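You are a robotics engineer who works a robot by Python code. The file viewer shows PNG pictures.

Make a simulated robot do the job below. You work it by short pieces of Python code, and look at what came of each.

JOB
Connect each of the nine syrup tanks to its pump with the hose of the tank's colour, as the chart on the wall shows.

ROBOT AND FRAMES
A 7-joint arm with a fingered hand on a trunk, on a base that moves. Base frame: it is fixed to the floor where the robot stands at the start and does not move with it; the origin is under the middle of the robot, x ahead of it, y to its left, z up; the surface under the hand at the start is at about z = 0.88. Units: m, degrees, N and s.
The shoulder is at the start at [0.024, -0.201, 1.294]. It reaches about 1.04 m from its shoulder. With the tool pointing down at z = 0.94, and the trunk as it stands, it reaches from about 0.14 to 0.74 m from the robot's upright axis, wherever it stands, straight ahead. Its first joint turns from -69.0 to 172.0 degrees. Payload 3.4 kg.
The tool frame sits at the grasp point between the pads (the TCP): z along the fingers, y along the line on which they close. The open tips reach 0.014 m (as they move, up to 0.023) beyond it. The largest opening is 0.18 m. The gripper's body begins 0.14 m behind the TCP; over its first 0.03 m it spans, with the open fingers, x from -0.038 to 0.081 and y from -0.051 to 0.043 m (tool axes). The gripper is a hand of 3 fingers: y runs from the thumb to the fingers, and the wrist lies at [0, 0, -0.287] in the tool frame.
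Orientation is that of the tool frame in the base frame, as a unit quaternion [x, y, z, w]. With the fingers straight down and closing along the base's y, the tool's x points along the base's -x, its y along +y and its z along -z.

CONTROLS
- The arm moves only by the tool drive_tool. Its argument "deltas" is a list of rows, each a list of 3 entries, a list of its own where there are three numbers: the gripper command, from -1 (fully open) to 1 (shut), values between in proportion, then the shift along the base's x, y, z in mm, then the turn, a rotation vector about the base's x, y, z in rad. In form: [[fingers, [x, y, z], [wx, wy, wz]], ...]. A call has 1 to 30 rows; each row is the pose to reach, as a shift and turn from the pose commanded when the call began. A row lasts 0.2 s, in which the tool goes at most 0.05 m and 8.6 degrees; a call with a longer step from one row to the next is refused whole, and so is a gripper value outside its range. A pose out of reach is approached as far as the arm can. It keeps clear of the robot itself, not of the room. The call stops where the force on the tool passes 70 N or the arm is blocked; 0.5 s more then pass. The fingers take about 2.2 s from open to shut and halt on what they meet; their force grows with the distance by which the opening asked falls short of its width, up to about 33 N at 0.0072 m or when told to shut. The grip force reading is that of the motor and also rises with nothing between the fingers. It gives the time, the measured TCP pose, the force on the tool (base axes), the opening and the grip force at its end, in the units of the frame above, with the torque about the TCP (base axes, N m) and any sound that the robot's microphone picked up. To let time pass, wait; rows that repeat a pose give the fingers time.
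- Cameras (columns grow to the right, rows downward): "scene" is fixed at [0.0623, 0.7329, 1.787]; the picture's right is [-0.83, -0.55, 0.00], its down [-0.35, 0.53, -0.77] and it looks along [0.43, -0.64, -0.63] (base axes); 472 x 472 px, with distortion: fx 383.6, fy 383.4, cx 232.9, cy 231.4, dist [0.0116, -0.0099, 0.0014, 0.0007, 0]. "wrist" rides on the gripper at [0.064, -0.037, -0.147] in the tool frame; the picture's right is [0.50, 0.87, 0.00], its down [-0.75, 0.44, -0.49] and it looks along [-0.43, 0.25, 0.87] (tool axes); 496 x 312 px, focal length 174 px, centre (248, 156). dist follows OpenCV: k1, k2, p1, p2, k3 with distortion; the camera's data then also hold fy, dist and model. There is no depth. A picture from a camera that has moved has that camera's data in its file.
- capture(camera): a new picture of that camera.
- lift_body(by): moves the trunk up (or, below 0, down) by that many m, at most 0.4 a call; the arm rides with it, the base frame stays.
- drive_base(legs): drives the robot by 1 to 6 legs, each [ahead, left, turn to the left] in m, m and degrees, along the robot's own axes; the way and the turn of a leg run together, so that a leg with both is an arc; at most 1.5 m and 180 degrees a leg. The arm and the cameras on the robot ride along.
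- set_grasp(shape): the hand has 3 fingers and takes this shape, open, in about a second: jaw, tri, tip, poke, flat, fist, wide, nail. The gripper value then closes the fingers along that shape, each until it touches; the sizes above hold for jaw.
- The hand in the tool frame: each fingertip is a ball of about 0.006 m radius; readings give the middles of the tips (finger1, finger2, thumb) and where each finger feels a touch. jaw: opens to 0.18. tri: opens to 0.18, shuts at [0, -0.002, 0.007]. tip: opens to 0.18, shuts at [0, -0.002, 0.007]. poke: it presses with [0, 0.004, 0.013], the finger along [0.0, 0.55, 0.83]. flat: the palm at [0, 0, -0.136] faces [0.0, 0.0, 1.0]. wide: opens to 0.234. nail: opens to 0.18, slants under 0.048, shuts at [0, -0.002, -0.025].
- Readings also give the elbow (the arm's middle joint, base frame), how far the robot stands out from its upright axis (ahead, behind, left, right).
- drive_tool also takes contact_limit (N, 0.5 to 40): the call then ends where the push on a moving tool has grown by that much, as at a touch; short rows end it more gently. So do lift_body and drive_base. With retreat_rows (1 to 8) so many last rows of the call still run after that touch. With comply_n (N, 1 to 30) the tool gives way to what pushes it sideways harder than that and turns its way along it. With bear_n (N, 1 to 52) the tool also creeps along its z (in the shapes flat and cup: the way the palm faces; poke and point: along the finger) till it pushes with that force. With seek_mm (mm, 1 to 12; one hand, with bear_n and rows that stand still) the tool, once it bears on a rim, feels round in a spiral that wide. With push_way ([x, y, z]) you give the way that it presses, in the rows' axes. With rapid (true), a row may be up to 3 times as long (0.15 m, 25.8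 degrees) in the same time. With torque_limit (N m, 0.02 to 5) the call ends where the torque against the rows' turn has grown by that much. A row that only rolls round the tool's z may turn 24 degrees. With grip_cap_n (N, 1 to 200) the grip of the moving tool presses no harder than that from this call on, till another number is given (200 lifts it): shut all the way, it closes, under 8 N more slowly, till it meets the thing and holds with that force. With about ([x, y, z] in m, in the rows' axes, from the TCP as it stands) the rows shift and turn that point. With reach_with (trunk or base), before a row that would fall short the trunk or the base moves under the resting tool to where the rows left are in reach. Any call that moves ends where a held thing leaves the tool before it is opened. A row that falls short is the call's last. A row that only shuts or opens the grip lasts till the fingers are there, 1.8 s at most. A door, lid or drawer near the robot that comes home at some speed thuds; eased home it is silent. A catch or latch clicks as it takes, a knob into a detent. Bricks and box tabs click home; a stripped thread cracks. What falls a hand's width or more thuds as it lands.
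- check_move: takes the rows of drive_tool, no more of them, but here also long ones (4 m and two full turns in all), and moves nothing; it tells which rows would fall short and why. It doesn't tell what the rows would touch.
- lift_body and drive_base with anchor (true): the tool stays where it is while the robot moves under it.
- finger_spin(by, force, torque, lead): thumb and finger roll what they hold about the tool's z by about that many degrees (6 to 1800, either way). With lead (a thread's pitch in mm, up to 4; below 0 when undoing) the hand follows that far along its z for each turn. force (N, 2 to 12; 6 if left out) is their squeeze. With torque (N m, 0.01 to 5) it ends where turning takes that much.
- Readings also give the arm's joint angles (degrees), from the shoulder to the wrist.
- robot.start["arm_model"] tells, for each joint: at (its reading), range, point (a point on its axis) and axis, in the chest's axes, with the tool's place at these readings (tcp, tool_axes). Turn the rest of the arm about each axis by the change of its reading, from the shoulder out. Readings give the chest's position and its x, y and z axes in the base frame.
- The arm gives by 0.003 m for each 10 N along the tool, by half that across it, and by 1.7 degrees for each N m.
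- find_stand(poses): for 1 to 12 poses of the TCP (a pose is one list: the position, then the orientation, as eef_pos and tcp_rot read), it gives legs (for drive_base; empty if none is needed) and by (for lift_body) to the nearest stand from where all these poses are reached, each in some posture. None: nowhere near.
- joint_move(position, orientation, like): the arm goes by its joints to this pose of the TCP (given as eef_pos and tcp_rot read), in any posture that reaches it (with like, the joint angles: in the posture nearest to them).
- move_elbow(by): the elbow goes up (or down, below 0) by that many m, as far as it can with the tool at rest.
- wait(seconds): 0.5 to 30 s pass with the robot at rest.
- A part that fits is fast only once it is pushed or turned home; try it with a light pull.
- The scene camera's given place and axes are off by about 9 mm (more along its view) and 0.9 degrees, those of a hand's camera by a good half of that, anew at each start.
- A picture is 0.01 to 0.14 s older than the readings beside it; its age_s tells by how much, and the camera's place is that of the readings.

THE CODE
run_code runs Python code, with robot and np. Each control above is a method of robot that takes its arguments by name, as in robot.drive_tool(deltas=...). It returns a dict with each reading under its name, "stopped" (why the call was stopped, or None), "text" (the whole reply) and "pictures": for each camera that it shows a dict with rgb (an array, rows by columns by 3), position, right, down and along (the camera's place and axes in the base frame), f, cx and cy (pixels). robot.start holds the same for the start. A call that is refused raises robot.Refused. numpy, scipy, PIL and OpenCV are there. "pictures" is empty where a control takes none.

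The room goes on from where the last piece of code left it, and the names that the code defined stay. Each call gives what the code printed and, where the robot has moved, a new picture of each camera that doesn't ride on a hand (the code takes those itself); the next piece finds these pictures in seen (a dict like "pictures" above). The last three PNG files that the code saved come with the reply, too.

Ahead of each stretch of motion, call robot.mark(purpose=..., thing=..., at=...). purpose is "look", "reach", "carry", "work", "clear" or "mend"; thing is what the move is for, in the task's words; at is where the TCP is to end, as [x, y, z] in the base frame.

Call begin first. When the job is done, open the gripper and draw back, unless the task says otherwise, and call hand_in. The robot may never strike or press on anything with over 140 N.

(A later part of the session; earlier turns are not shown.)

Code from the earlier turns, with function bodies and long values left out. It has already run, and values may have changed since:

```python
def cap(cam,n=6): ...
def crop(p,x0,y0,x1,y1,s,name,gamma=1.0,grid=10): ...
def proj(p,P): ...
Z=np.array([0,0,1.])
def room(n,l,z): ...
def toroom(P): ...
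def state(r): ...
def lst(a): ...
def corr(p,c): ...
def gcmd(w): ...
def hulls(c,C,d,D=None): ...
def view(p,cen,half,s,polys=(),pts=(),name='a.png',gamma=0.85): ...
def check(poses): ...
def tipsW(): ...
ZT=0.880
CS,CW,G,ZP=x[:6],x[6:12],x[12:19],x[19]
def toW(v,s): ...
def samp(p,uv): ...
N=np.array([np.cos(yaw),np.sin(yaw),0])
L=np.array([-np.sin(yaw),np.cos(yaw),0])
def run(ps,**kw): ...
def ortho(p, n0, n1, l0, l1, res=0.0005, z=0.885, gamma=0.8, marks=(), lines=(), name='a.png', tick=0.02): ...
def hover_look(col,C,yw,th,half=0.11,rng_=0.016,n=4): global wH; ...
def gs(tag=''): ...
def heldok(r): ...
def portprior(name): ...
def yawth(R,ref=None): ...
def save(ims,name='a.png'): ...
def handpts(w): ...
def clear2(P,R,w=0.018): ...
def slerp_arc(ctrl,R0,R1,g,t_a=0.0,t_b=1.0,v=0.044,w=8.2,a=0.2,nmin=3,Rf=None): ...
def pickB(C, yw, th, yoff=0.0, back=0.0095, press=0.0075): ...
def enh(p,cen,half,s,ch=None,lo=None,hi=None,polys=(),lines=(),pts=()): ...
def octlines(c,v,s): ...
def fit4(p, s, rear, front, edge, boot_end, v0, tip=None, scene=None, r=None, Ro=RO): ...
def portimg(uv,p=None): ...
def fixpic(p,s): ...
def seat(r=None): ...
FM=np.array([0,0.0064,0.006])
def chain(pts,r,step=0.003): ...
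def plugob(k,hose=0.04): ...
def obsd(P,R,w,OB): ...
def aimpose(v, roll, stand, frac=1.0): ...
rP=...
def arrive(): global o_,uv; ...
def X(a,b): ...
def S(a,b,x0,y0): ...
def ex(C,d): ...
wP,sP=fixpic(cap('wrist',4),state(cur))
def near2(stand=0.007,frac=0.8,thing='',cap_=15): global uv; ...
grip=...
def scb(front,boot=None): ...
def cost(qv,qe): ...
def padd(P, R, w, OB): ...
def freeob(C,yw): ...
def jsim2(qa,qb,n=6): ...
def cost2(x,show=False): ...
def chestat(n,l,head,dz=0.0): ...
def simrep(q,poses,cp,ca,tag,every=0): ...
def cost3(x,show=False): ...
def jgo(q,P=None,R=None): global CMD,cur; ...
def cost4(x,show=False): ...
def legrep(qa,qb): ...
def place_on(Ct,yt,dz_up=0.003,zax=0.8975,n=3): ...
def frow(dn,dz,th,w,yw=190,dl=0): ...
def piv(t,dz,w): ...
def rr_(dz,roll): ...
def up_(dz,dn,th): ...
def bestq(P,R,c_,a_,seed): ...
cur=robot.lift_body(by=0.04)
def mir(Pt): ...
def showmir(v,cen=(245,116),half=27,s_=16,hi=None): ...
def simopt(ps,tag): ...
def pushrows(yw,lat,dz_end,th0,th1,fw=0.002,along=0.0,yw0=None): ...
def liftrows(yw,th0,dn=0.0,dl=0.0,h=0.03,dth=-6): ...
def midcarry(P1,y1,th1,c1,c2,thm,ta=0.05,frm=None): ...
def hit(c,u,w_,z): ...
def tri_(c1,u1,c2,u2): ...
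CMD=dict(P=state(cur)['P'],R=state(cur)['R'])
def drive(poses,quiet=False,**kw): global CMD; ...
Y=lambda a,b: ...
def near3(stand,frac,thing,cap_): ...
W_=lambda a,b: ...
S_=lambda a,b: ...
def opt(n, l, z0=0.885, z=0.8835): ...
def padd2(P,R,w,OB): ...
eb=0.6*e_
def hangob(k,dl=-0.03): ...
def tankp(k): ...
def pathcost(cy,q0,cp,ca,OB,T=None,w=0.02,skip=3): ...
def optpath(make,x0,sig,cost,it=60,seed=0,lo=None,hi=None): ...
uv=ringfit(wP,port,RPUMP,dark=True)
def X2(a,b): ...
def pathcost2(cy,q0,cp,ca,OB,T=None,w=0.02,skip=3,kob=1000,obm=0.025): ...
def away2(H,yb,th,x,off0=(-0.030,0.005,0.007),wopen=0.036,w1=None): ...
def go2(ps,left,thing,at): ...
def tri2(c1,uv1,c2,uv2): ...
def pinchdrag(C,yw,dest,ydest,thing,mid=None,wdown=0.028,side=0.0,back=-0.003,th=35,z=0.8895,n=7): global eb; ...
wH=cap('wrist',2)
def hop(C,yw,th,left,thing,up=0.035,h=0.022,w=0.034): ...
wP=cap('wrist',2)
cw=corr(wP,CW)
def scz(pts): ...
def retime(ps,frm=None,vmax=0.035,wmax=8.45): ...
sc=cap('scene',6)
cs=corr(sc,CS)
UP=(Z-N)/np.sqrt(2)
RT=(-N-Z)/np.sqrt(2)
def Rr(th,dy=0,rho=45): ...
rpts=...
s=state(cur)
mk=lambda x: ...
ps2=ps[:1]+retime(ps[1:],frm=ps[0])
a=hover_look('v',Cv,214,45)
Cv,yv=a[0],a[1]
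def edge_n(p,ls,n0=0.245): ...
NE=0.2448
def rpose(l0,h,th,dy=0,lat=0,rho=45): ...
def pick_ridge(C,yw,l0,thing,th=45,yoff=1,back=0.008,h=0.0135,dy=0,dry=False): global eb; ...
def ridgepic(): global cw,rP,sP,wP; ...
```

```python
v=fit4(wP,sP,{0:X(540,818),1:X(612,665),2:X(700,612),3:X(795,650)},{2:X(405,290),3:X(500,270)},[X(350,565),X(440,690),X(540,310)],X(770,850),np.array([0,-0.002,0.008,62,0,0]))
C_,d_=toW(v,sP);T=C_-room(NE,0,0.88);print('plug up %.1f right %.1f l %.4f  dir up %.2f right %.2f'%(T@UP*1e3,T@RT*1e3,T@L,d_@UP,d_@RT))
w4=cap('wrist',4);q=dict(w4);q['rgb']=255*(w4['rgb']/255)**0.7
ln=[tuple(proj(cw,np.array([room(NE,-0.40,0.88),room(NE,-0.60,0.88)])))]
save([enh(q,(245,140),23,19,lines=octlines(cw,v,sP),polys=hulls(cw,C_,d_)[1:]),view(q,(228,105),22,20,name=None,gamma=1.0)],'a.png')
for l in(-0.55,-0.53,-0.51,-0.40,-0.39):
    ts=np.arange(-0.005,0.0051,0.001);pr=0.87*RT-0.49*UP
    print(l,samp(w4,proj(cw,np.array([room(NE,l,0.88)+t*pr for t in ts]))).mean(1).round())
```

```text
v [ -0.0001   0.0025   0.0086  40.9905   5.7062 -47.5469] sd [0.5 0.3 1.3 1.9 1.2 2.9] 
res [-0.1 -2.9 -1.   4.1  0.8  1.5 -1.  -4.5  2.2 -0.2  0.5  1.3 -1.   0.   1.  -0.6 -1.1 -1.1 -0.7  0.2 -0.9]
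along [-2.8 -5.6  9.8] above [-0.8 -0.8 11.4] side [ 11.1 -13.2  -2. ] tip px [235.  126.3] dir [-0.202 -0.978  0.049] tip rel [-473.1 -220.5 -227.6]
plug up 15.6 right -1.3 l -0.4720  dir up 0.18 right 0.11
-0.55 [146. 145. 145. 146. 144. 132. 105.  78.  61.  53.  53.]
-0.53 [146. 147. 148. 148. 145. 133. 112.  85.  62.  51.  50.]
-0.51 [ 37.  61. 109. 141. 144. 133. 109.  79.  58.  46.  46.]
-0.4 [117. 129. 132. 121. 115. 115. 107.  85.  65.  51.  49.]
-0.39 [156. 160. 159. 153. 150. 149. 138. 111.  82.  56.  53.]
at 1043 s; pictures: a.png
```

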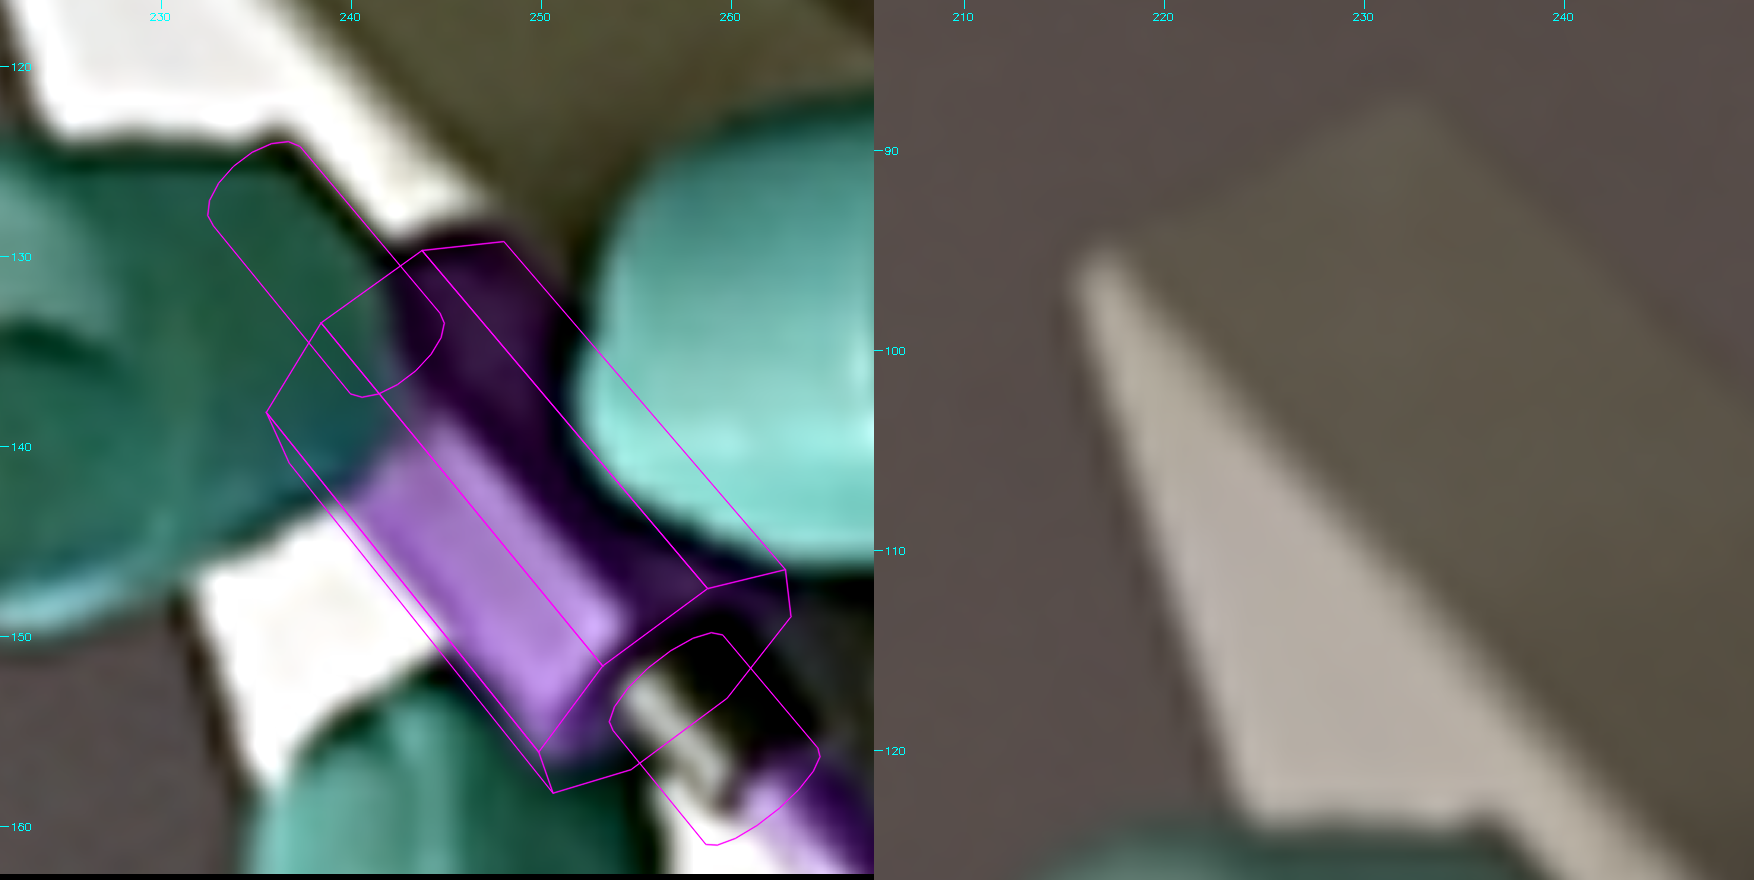

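```python
def ridgepush(lat,dz,th0=51,th1=61,dy0=0,dy1=0,fw=0.001):
    F0=CMD['P']+CMD['R']@FM;out=[]
    for i,(t,u) in enumerate([(0.12,0.0),(0.32,0.15),(0.5,0.45),(0.68,0.72),(0.86,0.92),(1,1),(1,1)]):
        k=min(1,0.7+0.3*i);R=Rr(th0+(th1-th0)*u,dy0+(dy1-dy0)*k)
        out.append((F0+k*lat*RT-fw*u*L+dz*t*UP-R@FM,R,gcmd(0.006)))
    return out
robot.mark(purpose='work',thing='violet plug, seated deeper in the fingers',at=lst(CMD['P']-0.014*UP))
r=drive(ridgepush(0.0024,-0.0165),grip_cap_n=3,contact_limit=10);gs('pushed')
F=np.array(r['ft_force']);print('F up %.1f right %.1f'%(F@UP,F@RT))
ridgepic()
```

```text
t=1045.1 room [ 0.2371 -0.4673  0.8845] err [-2.1  1.5  2.3] F [-4.3  0.6  5.3] w 0.0238 gf 3.1 q [-23  79 -78 106  -5 -97  58] elb [ 0.19 -0.34  1.32]  
      touch [None, None, [0.0001, -0.0145, 0.0089]] tips [[0.0106, 0.0063, 0.0046], [-0.0126, 0.0063, 0.0064], [-0.0004, -0.0186, 0.0072]]
   pushed F y 6.3 halfx 11.6  T y -18.6  dy 24.9 dz 1.7 gf 3.1 touch [False, False, True]  W [0.8715 0.8873 0.8939]
F up 6.8 right -0.7
tips: along l [-0.4683 -0.47   -0.4825] up [ 0.9  0.  21.6] right [ 12.9 -10.3   1.9]
at 1046 s; pictures: scene, a.png
```

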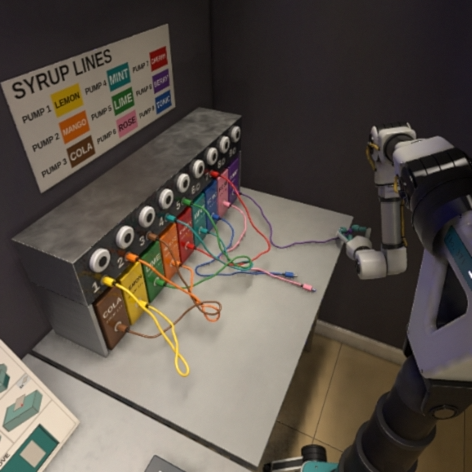

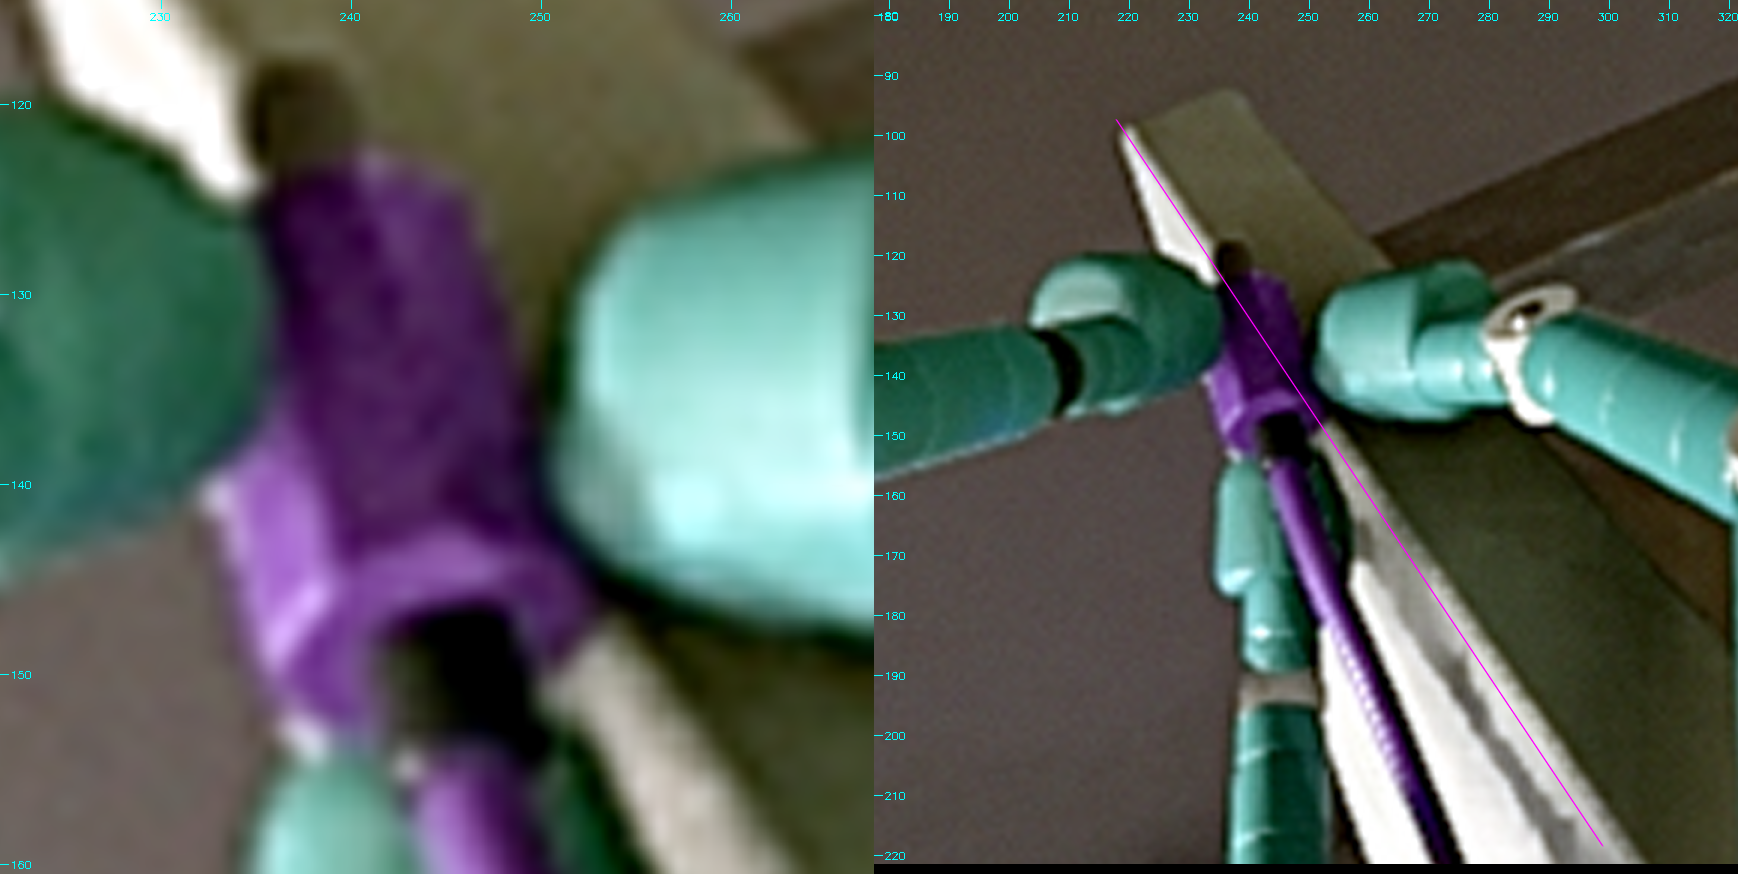

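```python
v=fit4(wP,sP,{0:X(275,668),1:X(338,560),2:X(455,530),3:X(560,555)},{2:X(368,152),3:X(462,178)},[X(215,540),X(255,700),X(505,300),X(535,420),X(600,610)],X(478,790),np.array([0,-0.008,0.008,58,8,0]),tip=X(300,108))
C_,d_=toW(v,sP);T=C_-room(NE,0,0.88);print('plug up %.1f right %.1f l %.4f  dir up %.2f right %.2f'%(T@UP*1e3,T@RT*1e3,T@L,d_@UP,d_@RT))
q=dict(wP);q['rgb']=255*(wP['rgb']/255)**0.55
save([enh(q,(243,138),26,17,lines=octlines(cw,v,sP),polys=hulls(cw,C_,d_)[1:])],'a.png')
```

```text
v [  0.0015  -0.0073   0.0071  64.4879  15.8246 -43.6369] sd [0.5 0.3 1.2 0.7 0.7 1.5] 
res [-1.5 -1.4 -1.6  1.6 -0.3  0.4  0.6  0.2 -1.3  1.6  0.4  2.   2.7  3.5  0.3 -0.1  1.4 -1.2 -1.3 -0.4 -1.1 -1.6 -1.5  0.6  0.6]
along [ -5.6 -10.4   3.9] above [-11.2 -11.9  10.2] side [  9.8 -12.9  -4.3] tip px [237.1 119.8] dir [-0.162 -0.96  -0.228] tip rel [-472.4 -225.  -241. ]
plug up 11.5 right 3.4 l -0.4770  dir up -0.05 right 0.28
at 1046 s; pictures: a.png
```

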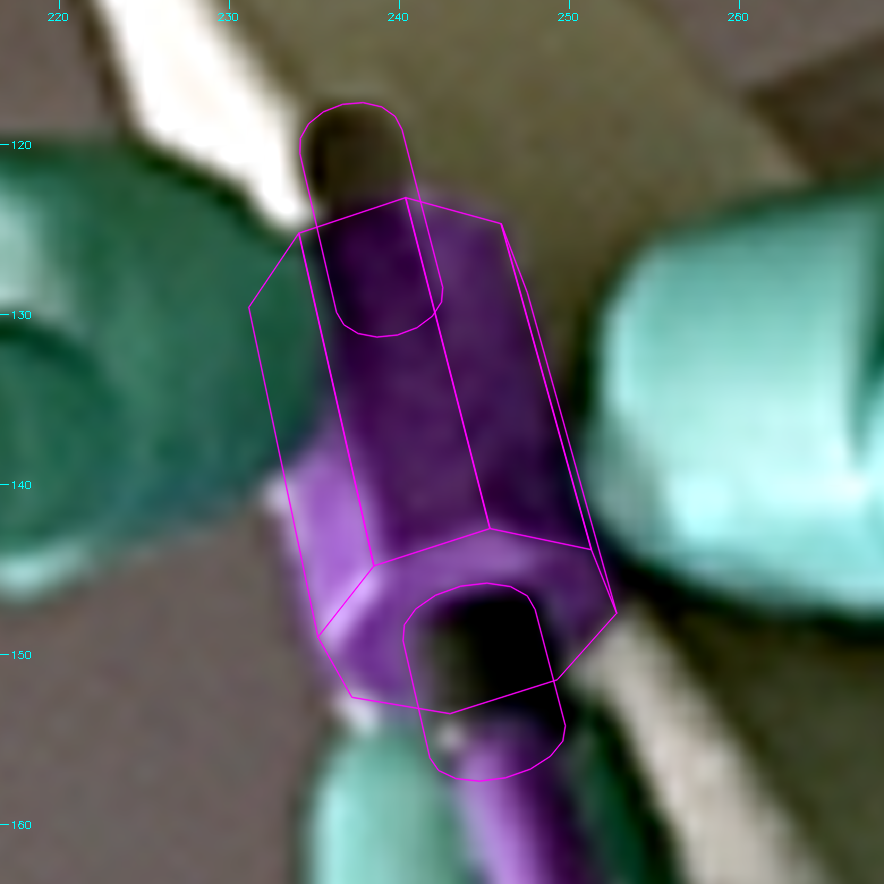

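```python
def ridgelift(dy0,dy1,th0=61,h=0.035,dth=-8,fw=0.001,toward=0.01):
    P,R=CMD['P'].copy(),CMD['R'];TH=np.array([0,-0.0145,0.0089]);Q=P+R@TH;R1=Rr(th0,dy1);P1=Q-R1@TH-fw*L;g=gcmd(0.005)
    out=[(P1-0.0005*UP,R1,g),(P1+0.001*UP,R1,g)];F0=P1+R1@FM
    for t in(0.22,0.6,0.9,1.0):
        R2=Rr(th0+dth*t,dy1);out.append((F0+h*t*UP+toward*t*t*(N+Z)-R2@FM,R2,g))
    return out
robot.mark(purpose='carry',thing='free plug of the violet hose, to pump 8',at=lst(CMD['P']+0.035*UP))
r=drive(ridgelift(0,-6),grip_cap_n=7);gs('lifted')
ridgepic()
```

```text
t=1047.2 room [ 0.2254 -0.4706  0.9178] err [ 0.1  0.6 -0.3] F [-0.2  0.7  0.3] w 0.0204 gf 6.8 q [-29  91 -81 115 -12 -88  70] elb [ 0.22 -0.34  1.39]  
      touch [[0.0058, 0.0038, 0.006], [-0.0055, 0.0029, 0.0028], [0.0007, -0.0128, 0.0086]] tips [[0.0097, 0.0064, 0.0064], [-0.0083, 0.0063, 0.0056], [0.0002, -0.0158, 0.0078]]
   lifted F y 6.3 halfx 9.0  T y -15.8  dy 22.1 dz 1.8 gf 6.8 touch [True, True, True]  W [0.9046 0.9176 0.9222]
tips: along l [-0.4708 -0.4722 -0.4861] up [31.5 32.  48.5] right [ -3.2 -21.2 -11.2]
at 1048 s; pictures: scene, a.png
```

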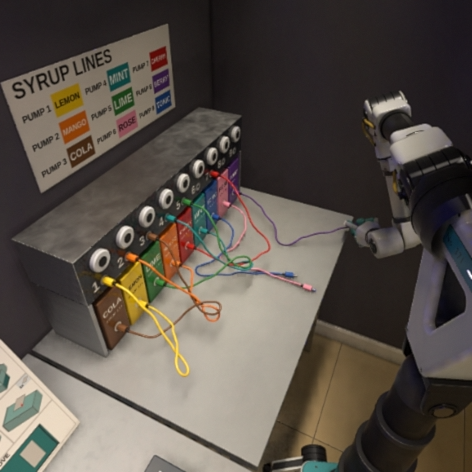

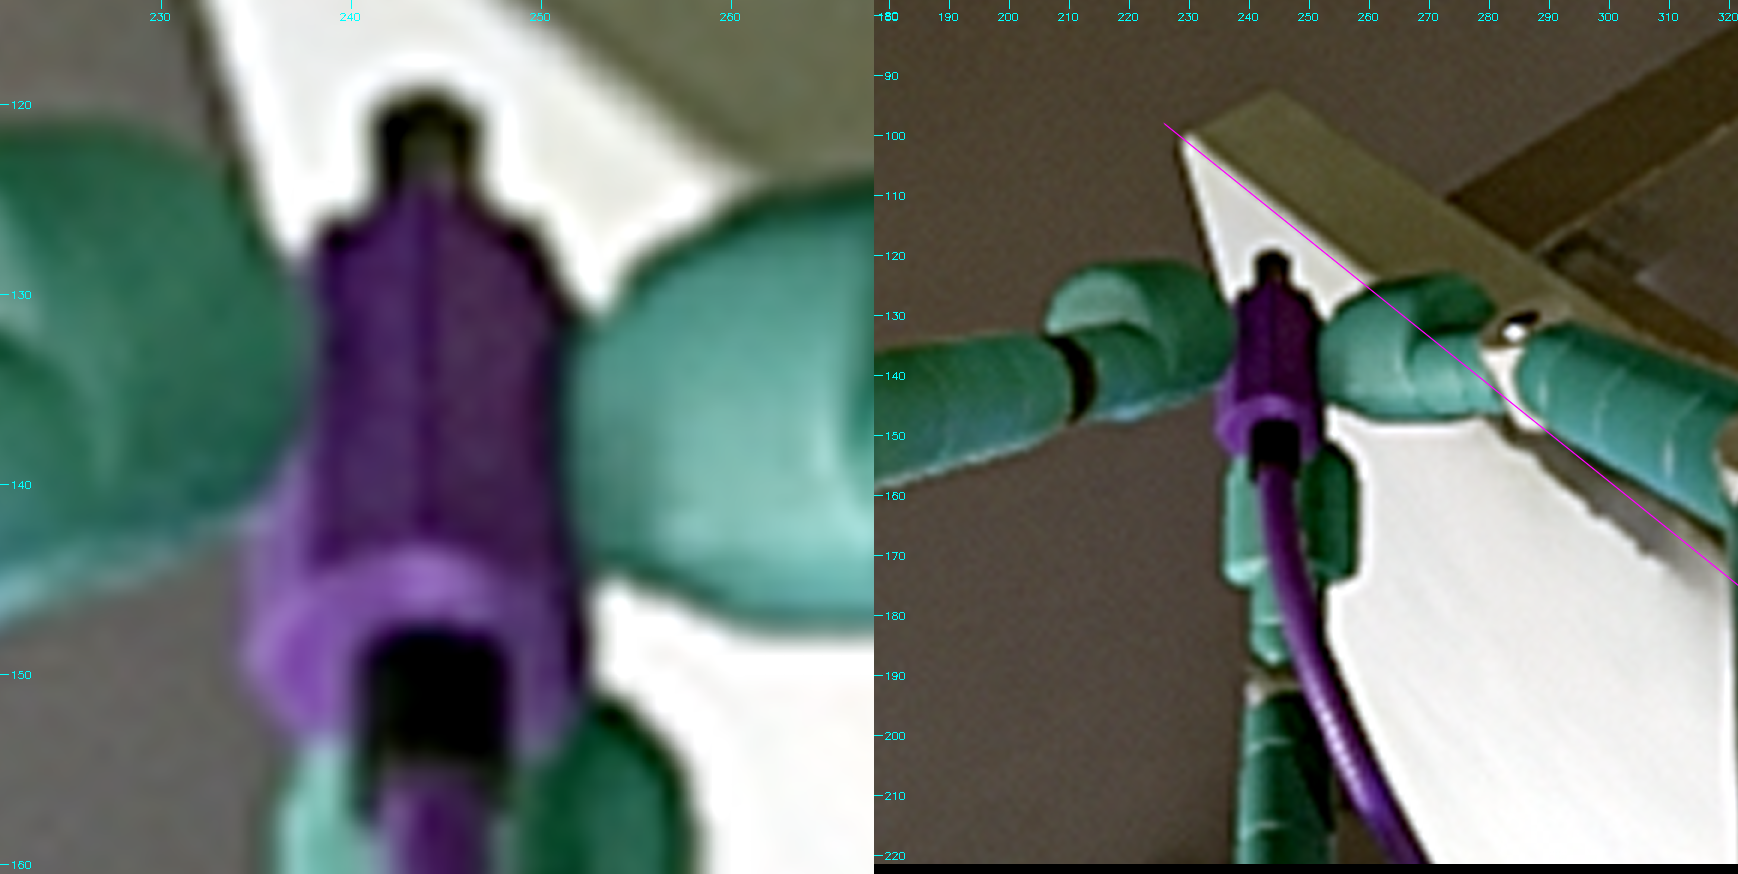

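```python
port=portprior(8)+room(0,-0.0022,-0.0005)
v=fit4(wP,sP,{0:X(245,665),1:X(305,583),2:X(428,545),3:X(550,590)},{1:X(325,215),2:X(428,182),3:X(535,218)},[X(243,580),X(280,725),X(568,310),X(588,620),X(575,720)],X(436,800),np.array([0,-0.006,0.009,66,22,0]),tip=X(427,135))
q=dict(wP);q['rgb']=255*(wP['rgb']/255)**0.55;C_,d_=toW(v,sP)
save([enh(q,(245,138),23,19,lines=octlines(cw,v,sP),polys=hulls(cw,C_,d_)[1:])],'a.png')
s=state(cur);OB=np.vstack([plugob(7,0.02),chain(rpts,0.006,0.008)])
for roll in(-40,25,35,45):
    Pe,Re=aimpose(v,roll,0.018);Pi=Pe+(0.018+0.0135)*N
    q,e=bestq(Pe,Re,s['cp'],s['ca'],np.array([60,100,-100,100,-80,-40,30.]))
    print(roll,np.round(yawth(Re,370)),toroom(Pe).round(3),clear2(Pi,Re).round(3),round(obsd(Pi,Re,0.02,OB),3),round(obsd(Pe,Re,0.02,OB),3),q.round(0),round(e,4))
```

```text
v [  0.0016  -0.005    0.0064  75.7339  20.0981 -47.0025] sd [0.4 0.2 1.1 0.6 0.7 1.4] 
res [ 0.3 -0.6 -0.4  0.   0.2  1.   0.2  0.2 -1.7  0.7  0.3  1.   1.   1.5  1.1  1.2 -1.3 -0.4  2.4 -1.2 -0.3 -0.7 -0.4 -0.8 -1.6  0.8  1.4]
along [-0.3 -7.2  2.9] above [-11.  -10.7  10.2] side [ 7.5 -9.2 -3.8] tip px [243.7 121.5] dir [-0.057 -0.827 -0.56 ] tip rel [-479.6 -133.  -218.8]
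-40 [394.  66.] [ 0.65  -0.37   1.119] [0.005 0.008 0.205 0.202] 0.053 0.055 [  20.  111.  -79.   83. -102.  -33.   -7.] 0.0
25 [391.  85.] [ 0.65  -0.366  1.117] [0.004 0.008 0.185 0.116] 0.039 0.047 [  16.   95.  -82.   57. -110.  -70.   66.] 0.0
35 [393.  89.] [ 0.65  -0.366  1.118] [0.004 0.013 0.175 0.114] 0.039 0.047 [  16.   92.  -84.   53. -107.  -75.   74.] 0.0
45 [396.  94.] [ 0.65  -0.365  1.118] [0.004 0.018 0.164 0.116] 0.04 0.048 [  14.   89.  -84.   50. -103.  -79.   83.] 0.0
at 1048 s; pictures: a.png
```

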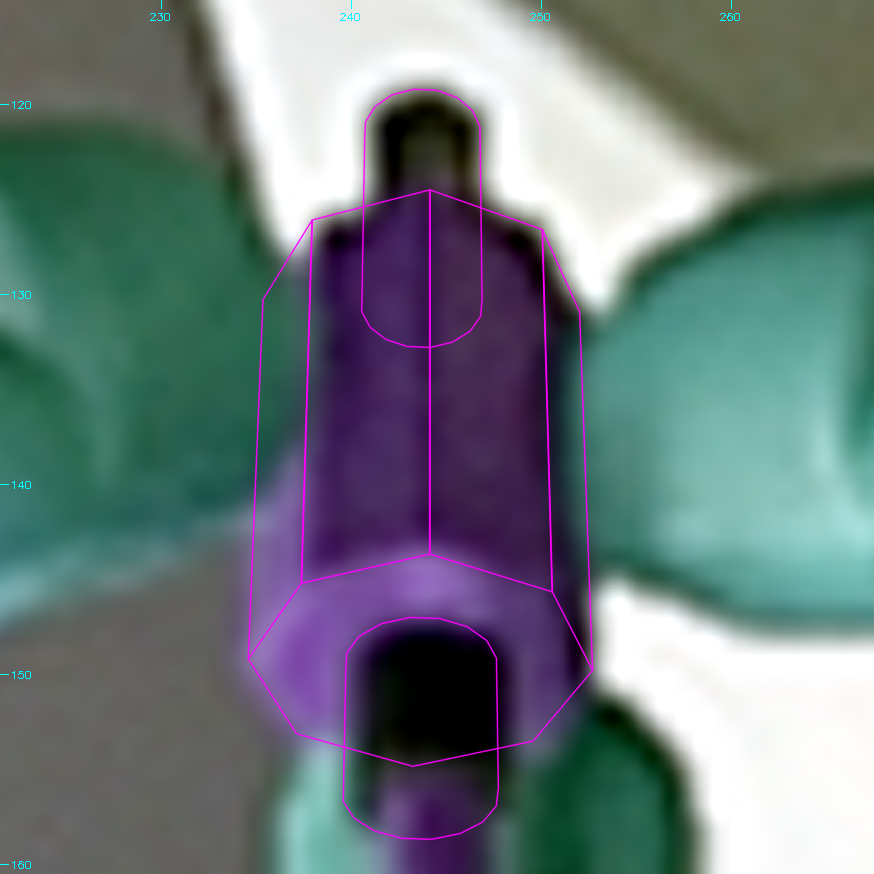

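```python
va=v.copy();va[3]=77;va[4]=16
Pe,Re=aimpose(va,30,0.021)
P0,R0=CMD['P'].copy(),CMD['R']
mk=lambda x:slerp_arc([P0,P0+room(*x[:3]),Pe+room(*x[3:6]),Pe],R0,Re,grip,x[6],x[7],v=0.035,w=8.0,a=0.15)
LO=[0.03,-0.05,0.03,-0.25,-0.06,-0.06,0.1,0.8];HI=[0.25,0.1,0.2,-0.08,0.06,0.1,0.35,0.95]
cy,xc=optpath(mk,[0.10,0.02,0.08,-0.12,-0.01,0.0,0.2,0.92],[0.02]*6+[0.03,0.02],lambda p:pathcost2(p,s['q'],s['cp'],s['ca'],OB,tankp(9),skip=4),it=30,lo=LO,hi=HI)
print([(toroom(P).round(2).tolist(),np.round(yawth(R,330)).tolist()) for P,R,g in cy[::3]])
simrep(s['q'],cy,s['cp'],s['ca'],'carry',every=3)
t=check(cy[:30]);print(len(cy),t[:100])
```

```text
[0.161, 0.043, 0.082, -0.139, -0.06, -0.01, 0.153, 0.95] 6.28 {'n': 18, 'err': np.float64(0.0), 'mg': 24, 'cl': array([0.083, 0.073, 0.063, 0.138]), 'ob': np.float64(0.045), 'ez': np.float64(1.41), 'ln': np.float64(0.48), 'dT': np.float64(0.47), 'q': array([-14.,  97., -62.,  61., -97., -73.,  65.]), 'iob': 17}
[([0.23, -0.47, 0.92], [270.0, 61.0]), ([0.31, -0.45, 0.96], [273.0, 62.0]), ([0.39, -0.44, 1.01], [305.0, 71.0]), ([0.47, -0.42, 1.06], [337.0, 79.0]), ([0.55, -0.4, 1.1], [364.0, 84.0]), ([0.63, -0.37, 1.12], [387.0, 87.0])]
carry end [ -9.  97. -66.  61. -98. -72.  65.] elb [ 0.24 -0.33  1.43] minmarg 24 maxerr 0.000 minelbz 1.40 maxstep 10
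[[-27.  91. -82. 114. -12. -87.  70.]
 [-20.  98. -81. 120.  -9. -85.  62.]
 [-20. 100. -83. 115. -28. -90.  55.]
 [-17. 103. -84. 103. -47. -88.  53.]
 [-14. 103. -81.  85. -68. -82.  55.]
 [-10.  97. -68.  62. -95. -76.  65.]]
18 every row is in reach
fingertips at the last pose, as now bent (base frame): [[0.702, -0.265, 1.108]
at 1050 s; pictures: scene
```

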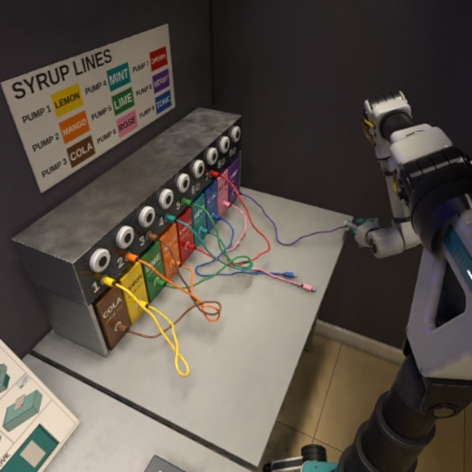

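```python
robot.mark(purpose='carry',thing='free plug of the violet hose, to pump 8',at=lst(Pe))
r=run(cy+[cy[-1]],grip_cap_n=7);gs('arrived');print(r.get('heard'))
arrive()
```

```text
t=1054.4 room [ 0.6479 -0.3654  1.1189] err [ 0.6 -0.1  1.3] F [0.3 0.4 0.3] w 0.0198 gf 6.9 q [-28 100 -54  64 -90 -77  63] elb [ 0.26 -0.32  1.45]  
      touch [[0.0051, 0.0018, 0.0049], [-0.0063, 0.0035, 0.0053], [-0.0006, -0.0116, 0.0066]] tips [[0.0085, 0.0052, 0.0052], [-0.0083, 0.0063, 0.0056], [0.0002, -0.0158, 0.0078]]
   arrived F y 5.8 halfx 8.4  T y -15.8  dy 21.6 dz 2.4 gf 6.9 touch [True, True, True]  W [1.11   1.1171 1.1322]
None
ring px [243.97 111.56] shift [-0.3   0.26] n 61 rms 0.21
wrist x0,y0 222 115 s19 | scene x0,y0 215 149 s36 offset 874
at 1055 s; pictures: scene, p.png, a.png, b.png
```

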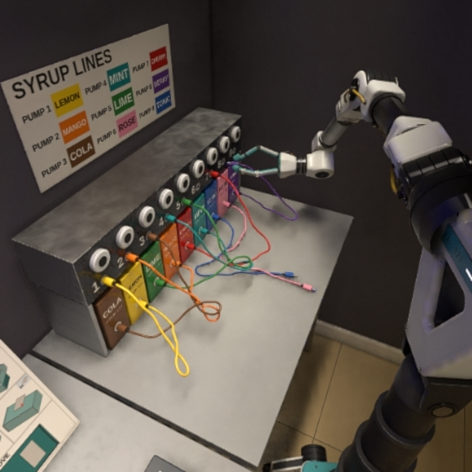

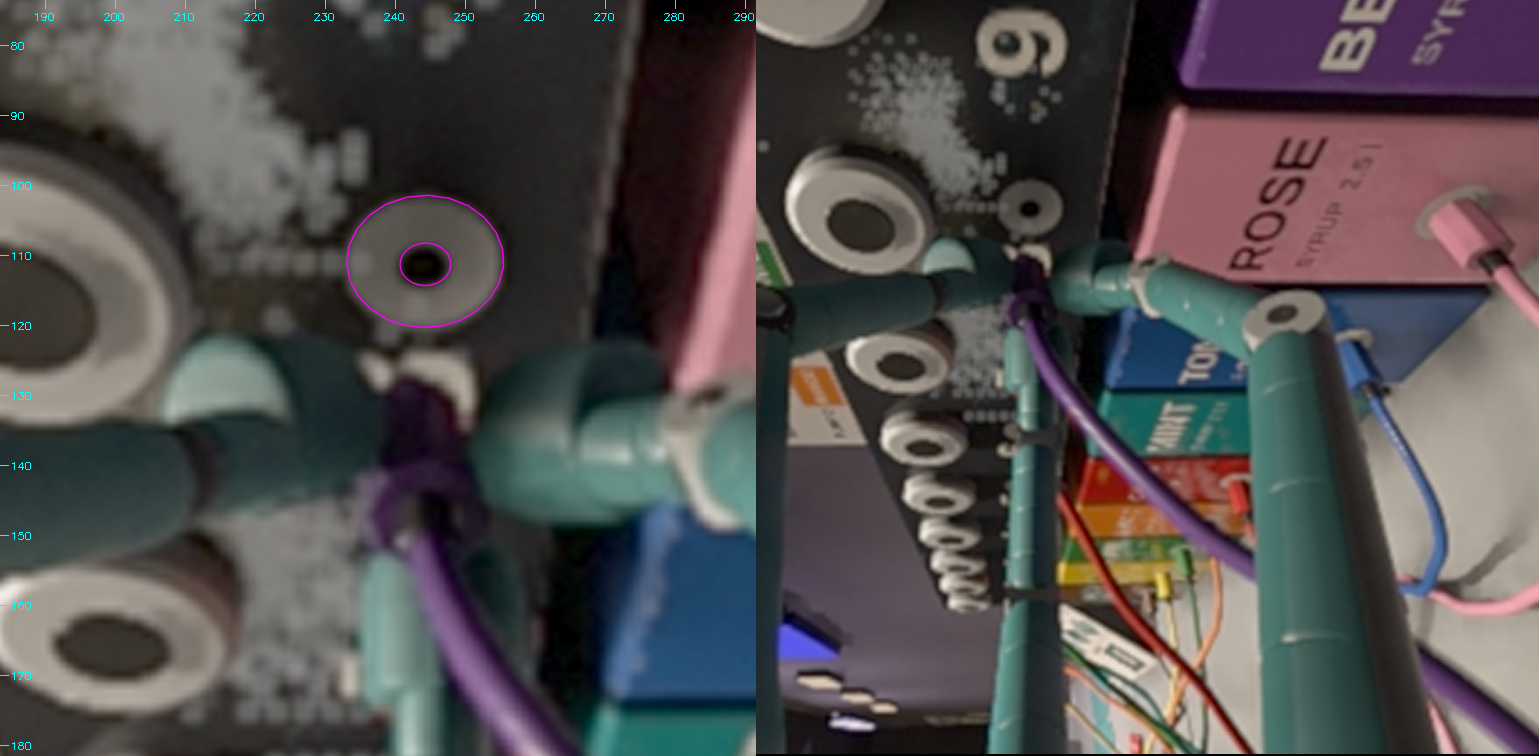

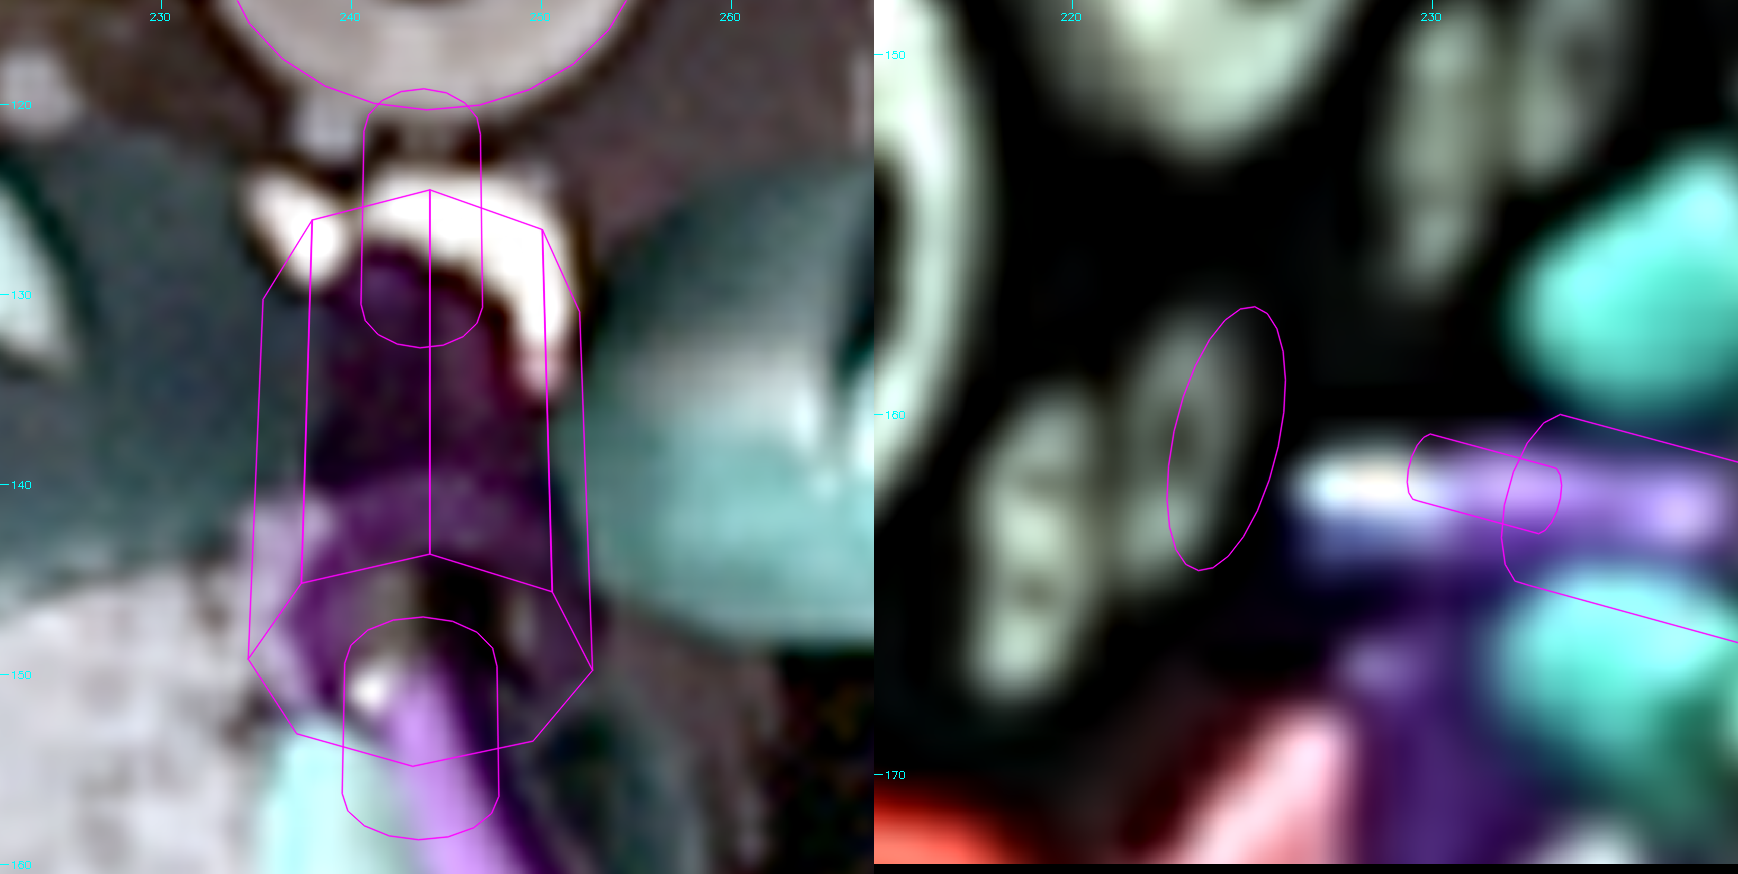

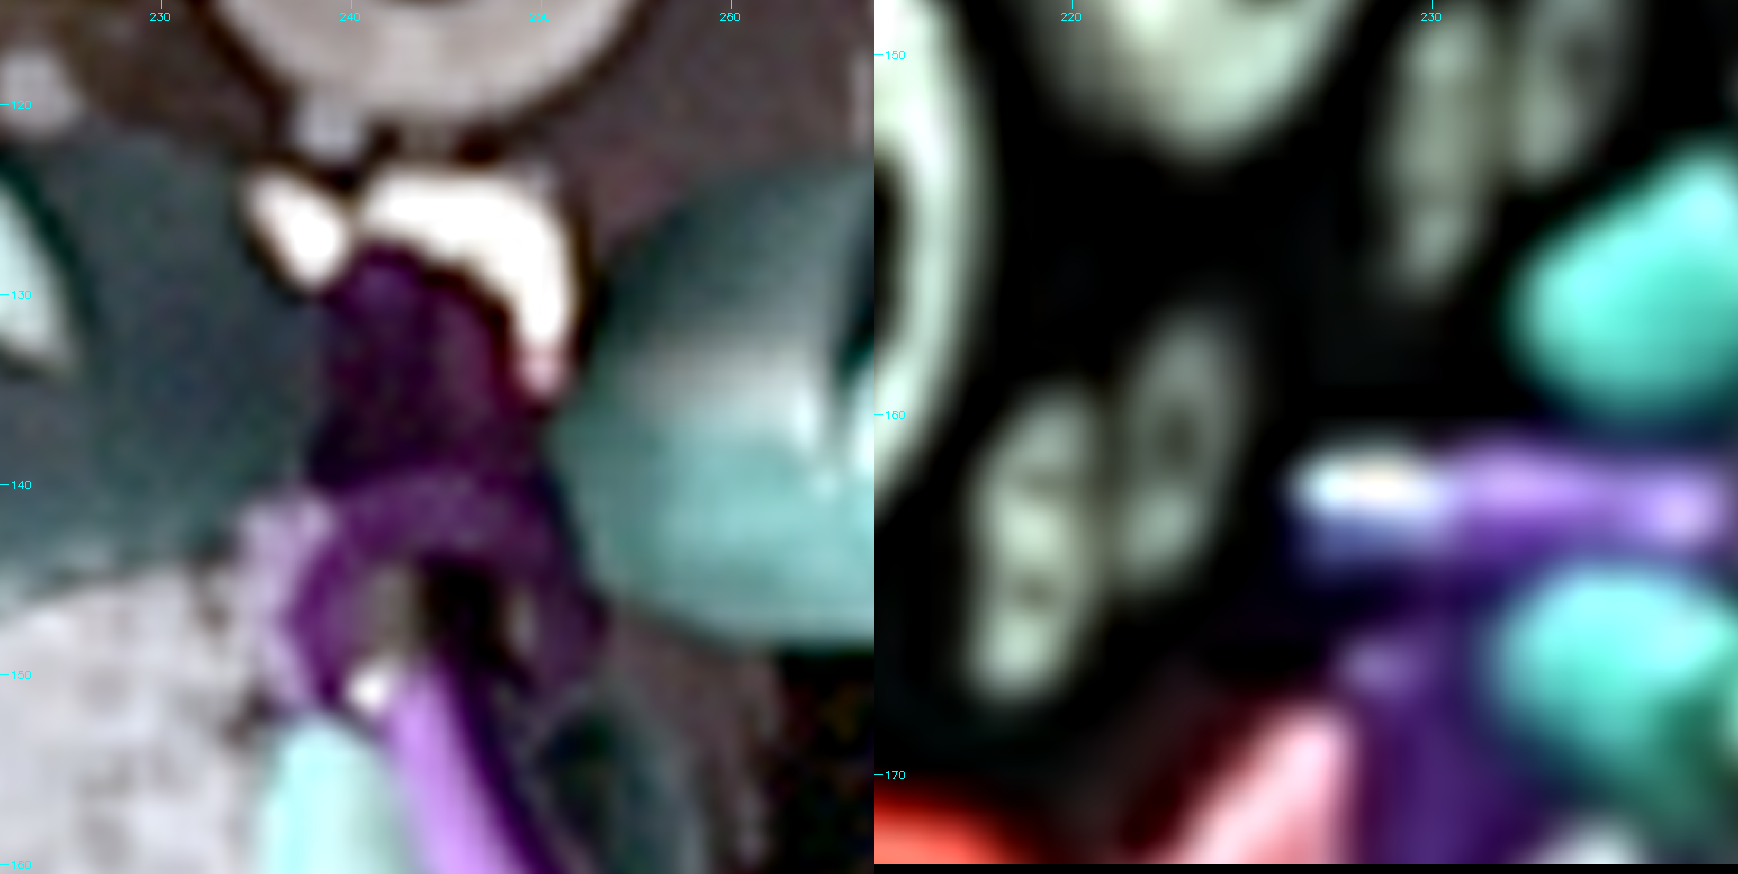

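```python
port=portimg(uv);print(toroom(port))
o_=np.array(S(1178,442,215,149))-proj(cs,port)[0];print(o_)
v=fit4(wP,sP,{0:X(278,615),1:X(322,508),2:X(437,468),3:X(547,502),4:X(608,620)},{2:X(385,240),3:X(495,295)},[X(310,700),X(572,690),X(520,380),X(335,280)],X(432,730),np.array([0,-0.0045,0.0105,80,0,0]),scene=scb(S(1462,508,215,149)))
q=dict(wP);q['rgb']=255*(wP['rgb']/255)**0.45;C_,d_=toW(v,sP);cc=proj(cs,C_)[0]
save([enh(q,(245,138),23,19,lines=octlines(cw,v,sP),polys=hulls(cw,C_,d_)[1:]),enh(sc,cc,12,36,polys=[h+o_ for h in hulls(cs,C_,d_)])],'a.png');print(int(cc[0]-12),int(cc[1]-12))
```

```text
[ 0.7017 -0.3662  1.1212]
[-1.1298  0.0614]
v [ -0.0011  -0.0044   0.0093  80.2234  -0.6443 -50.7698] sd [0.5 0.3 1.2 0.8 0.8 1.4] 
res [-1.4  0.9 -0.4  0.8  0.7 -0.1  1.7  0.8 -0.3 -0.7  0.2  1.6 -0.2 -0.4 -1.   1.  -1.  -1.   1.9 -1.9 -0.6  0.6 -0.1 -0.7 -0.   1.7]
along [-5.7 -5.3  0.5] above [ -8.8 -10.   11.4] side [ 8.3 -8.5  0.1] tip px [240.2 129.7] dir [0.958 0.271 0.098] tip rel [-19.8  10.4   4.3]
223 151
at 1055 s; pictures: a.png
```

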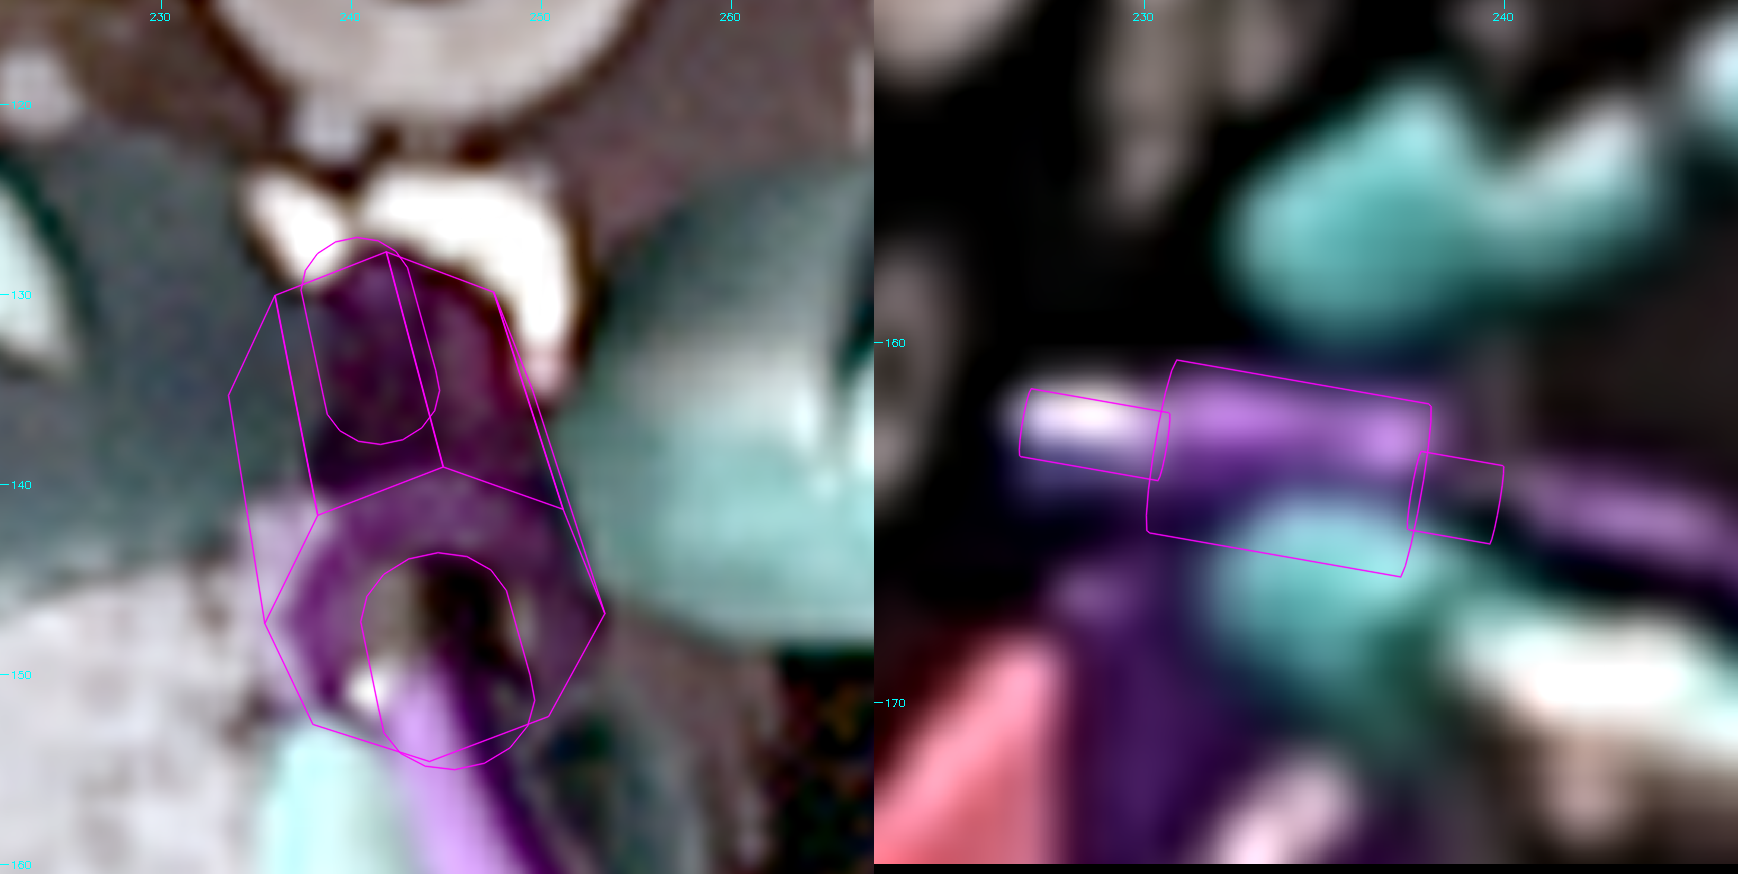

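```python
v=fit4(wP,sP,{0:X(278,615),1:X(322,508),2:X(437,468),3:X(547,502),4:X(608,620)},{2:X(390,245),3:X(495,295)},[X(310,700),X(572,690),X(520,380)],X(432,730),v,tip=X(368,290),scene=scb(S(1462,505,215,149)))
near2(0.008,0.95,'violet plug into pump 8',cap_=11)
```

```text
v [ -0.001   -0.0043   0.0093  80.8316  -0.4483 -50.9759] sd [0.5 0.3 1.2 0.6 0.6 1.4] 
res [-1.4  0.8 -0.6  0.7  0.5 -0.1  1.6  0.8 -0.3 -0.7  0.   1.   0.4 -0.3 -1.   1.  -1.6  1.7 -1.9 -0.8 -0.1 -0.7  0.9 -0.1 -0.6 -0.   1.7]
along [-5.6 -5.3  0.4] above [-8.8 -9.9 11.6] side [ 8.3 -8.5  0. ] tip px [240.6 129.7] dir [0.958 0.274 0.087] tip rel [-19.8  10.5   3.9]
t=1057.8 room [ 0.6576 -0.3661  1.1189] err [0.1 0.4 2.2] F [ 0.3 -0.  -0.3] w 0.0192 gf 10.8 q [-28 109 -58  82 -70 -70  51] elb [ 0.27 -0.3   1.5 ]  
      touch [[0.0053, 0.0034, 0.0042], [-0.0051, 0.0024, 0.0043], [-0.0004, -0.0118, 0.0076]] tips [[0.0078, 0.0051, 0.0051], [-0.0083, 0.0054, 0.0051], [0.0002, -0.0158, 0.0078]]
   near F y 5.2 halfx 8.1  T y -15.8  dy 21.1 dz 2.7 gf 10.8 touch [True, True, True]  W [1.11   1.1176 1.1312]
ring px [239.74 126.73] shift [-0.29  0.29] n 35 rms 0.12
wrist x0,y0 222 115 s19 | scene x0,y0 215 149 s36 offset 874
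at 1058 s; pictures: scene, p.png, a.png, b.png
```

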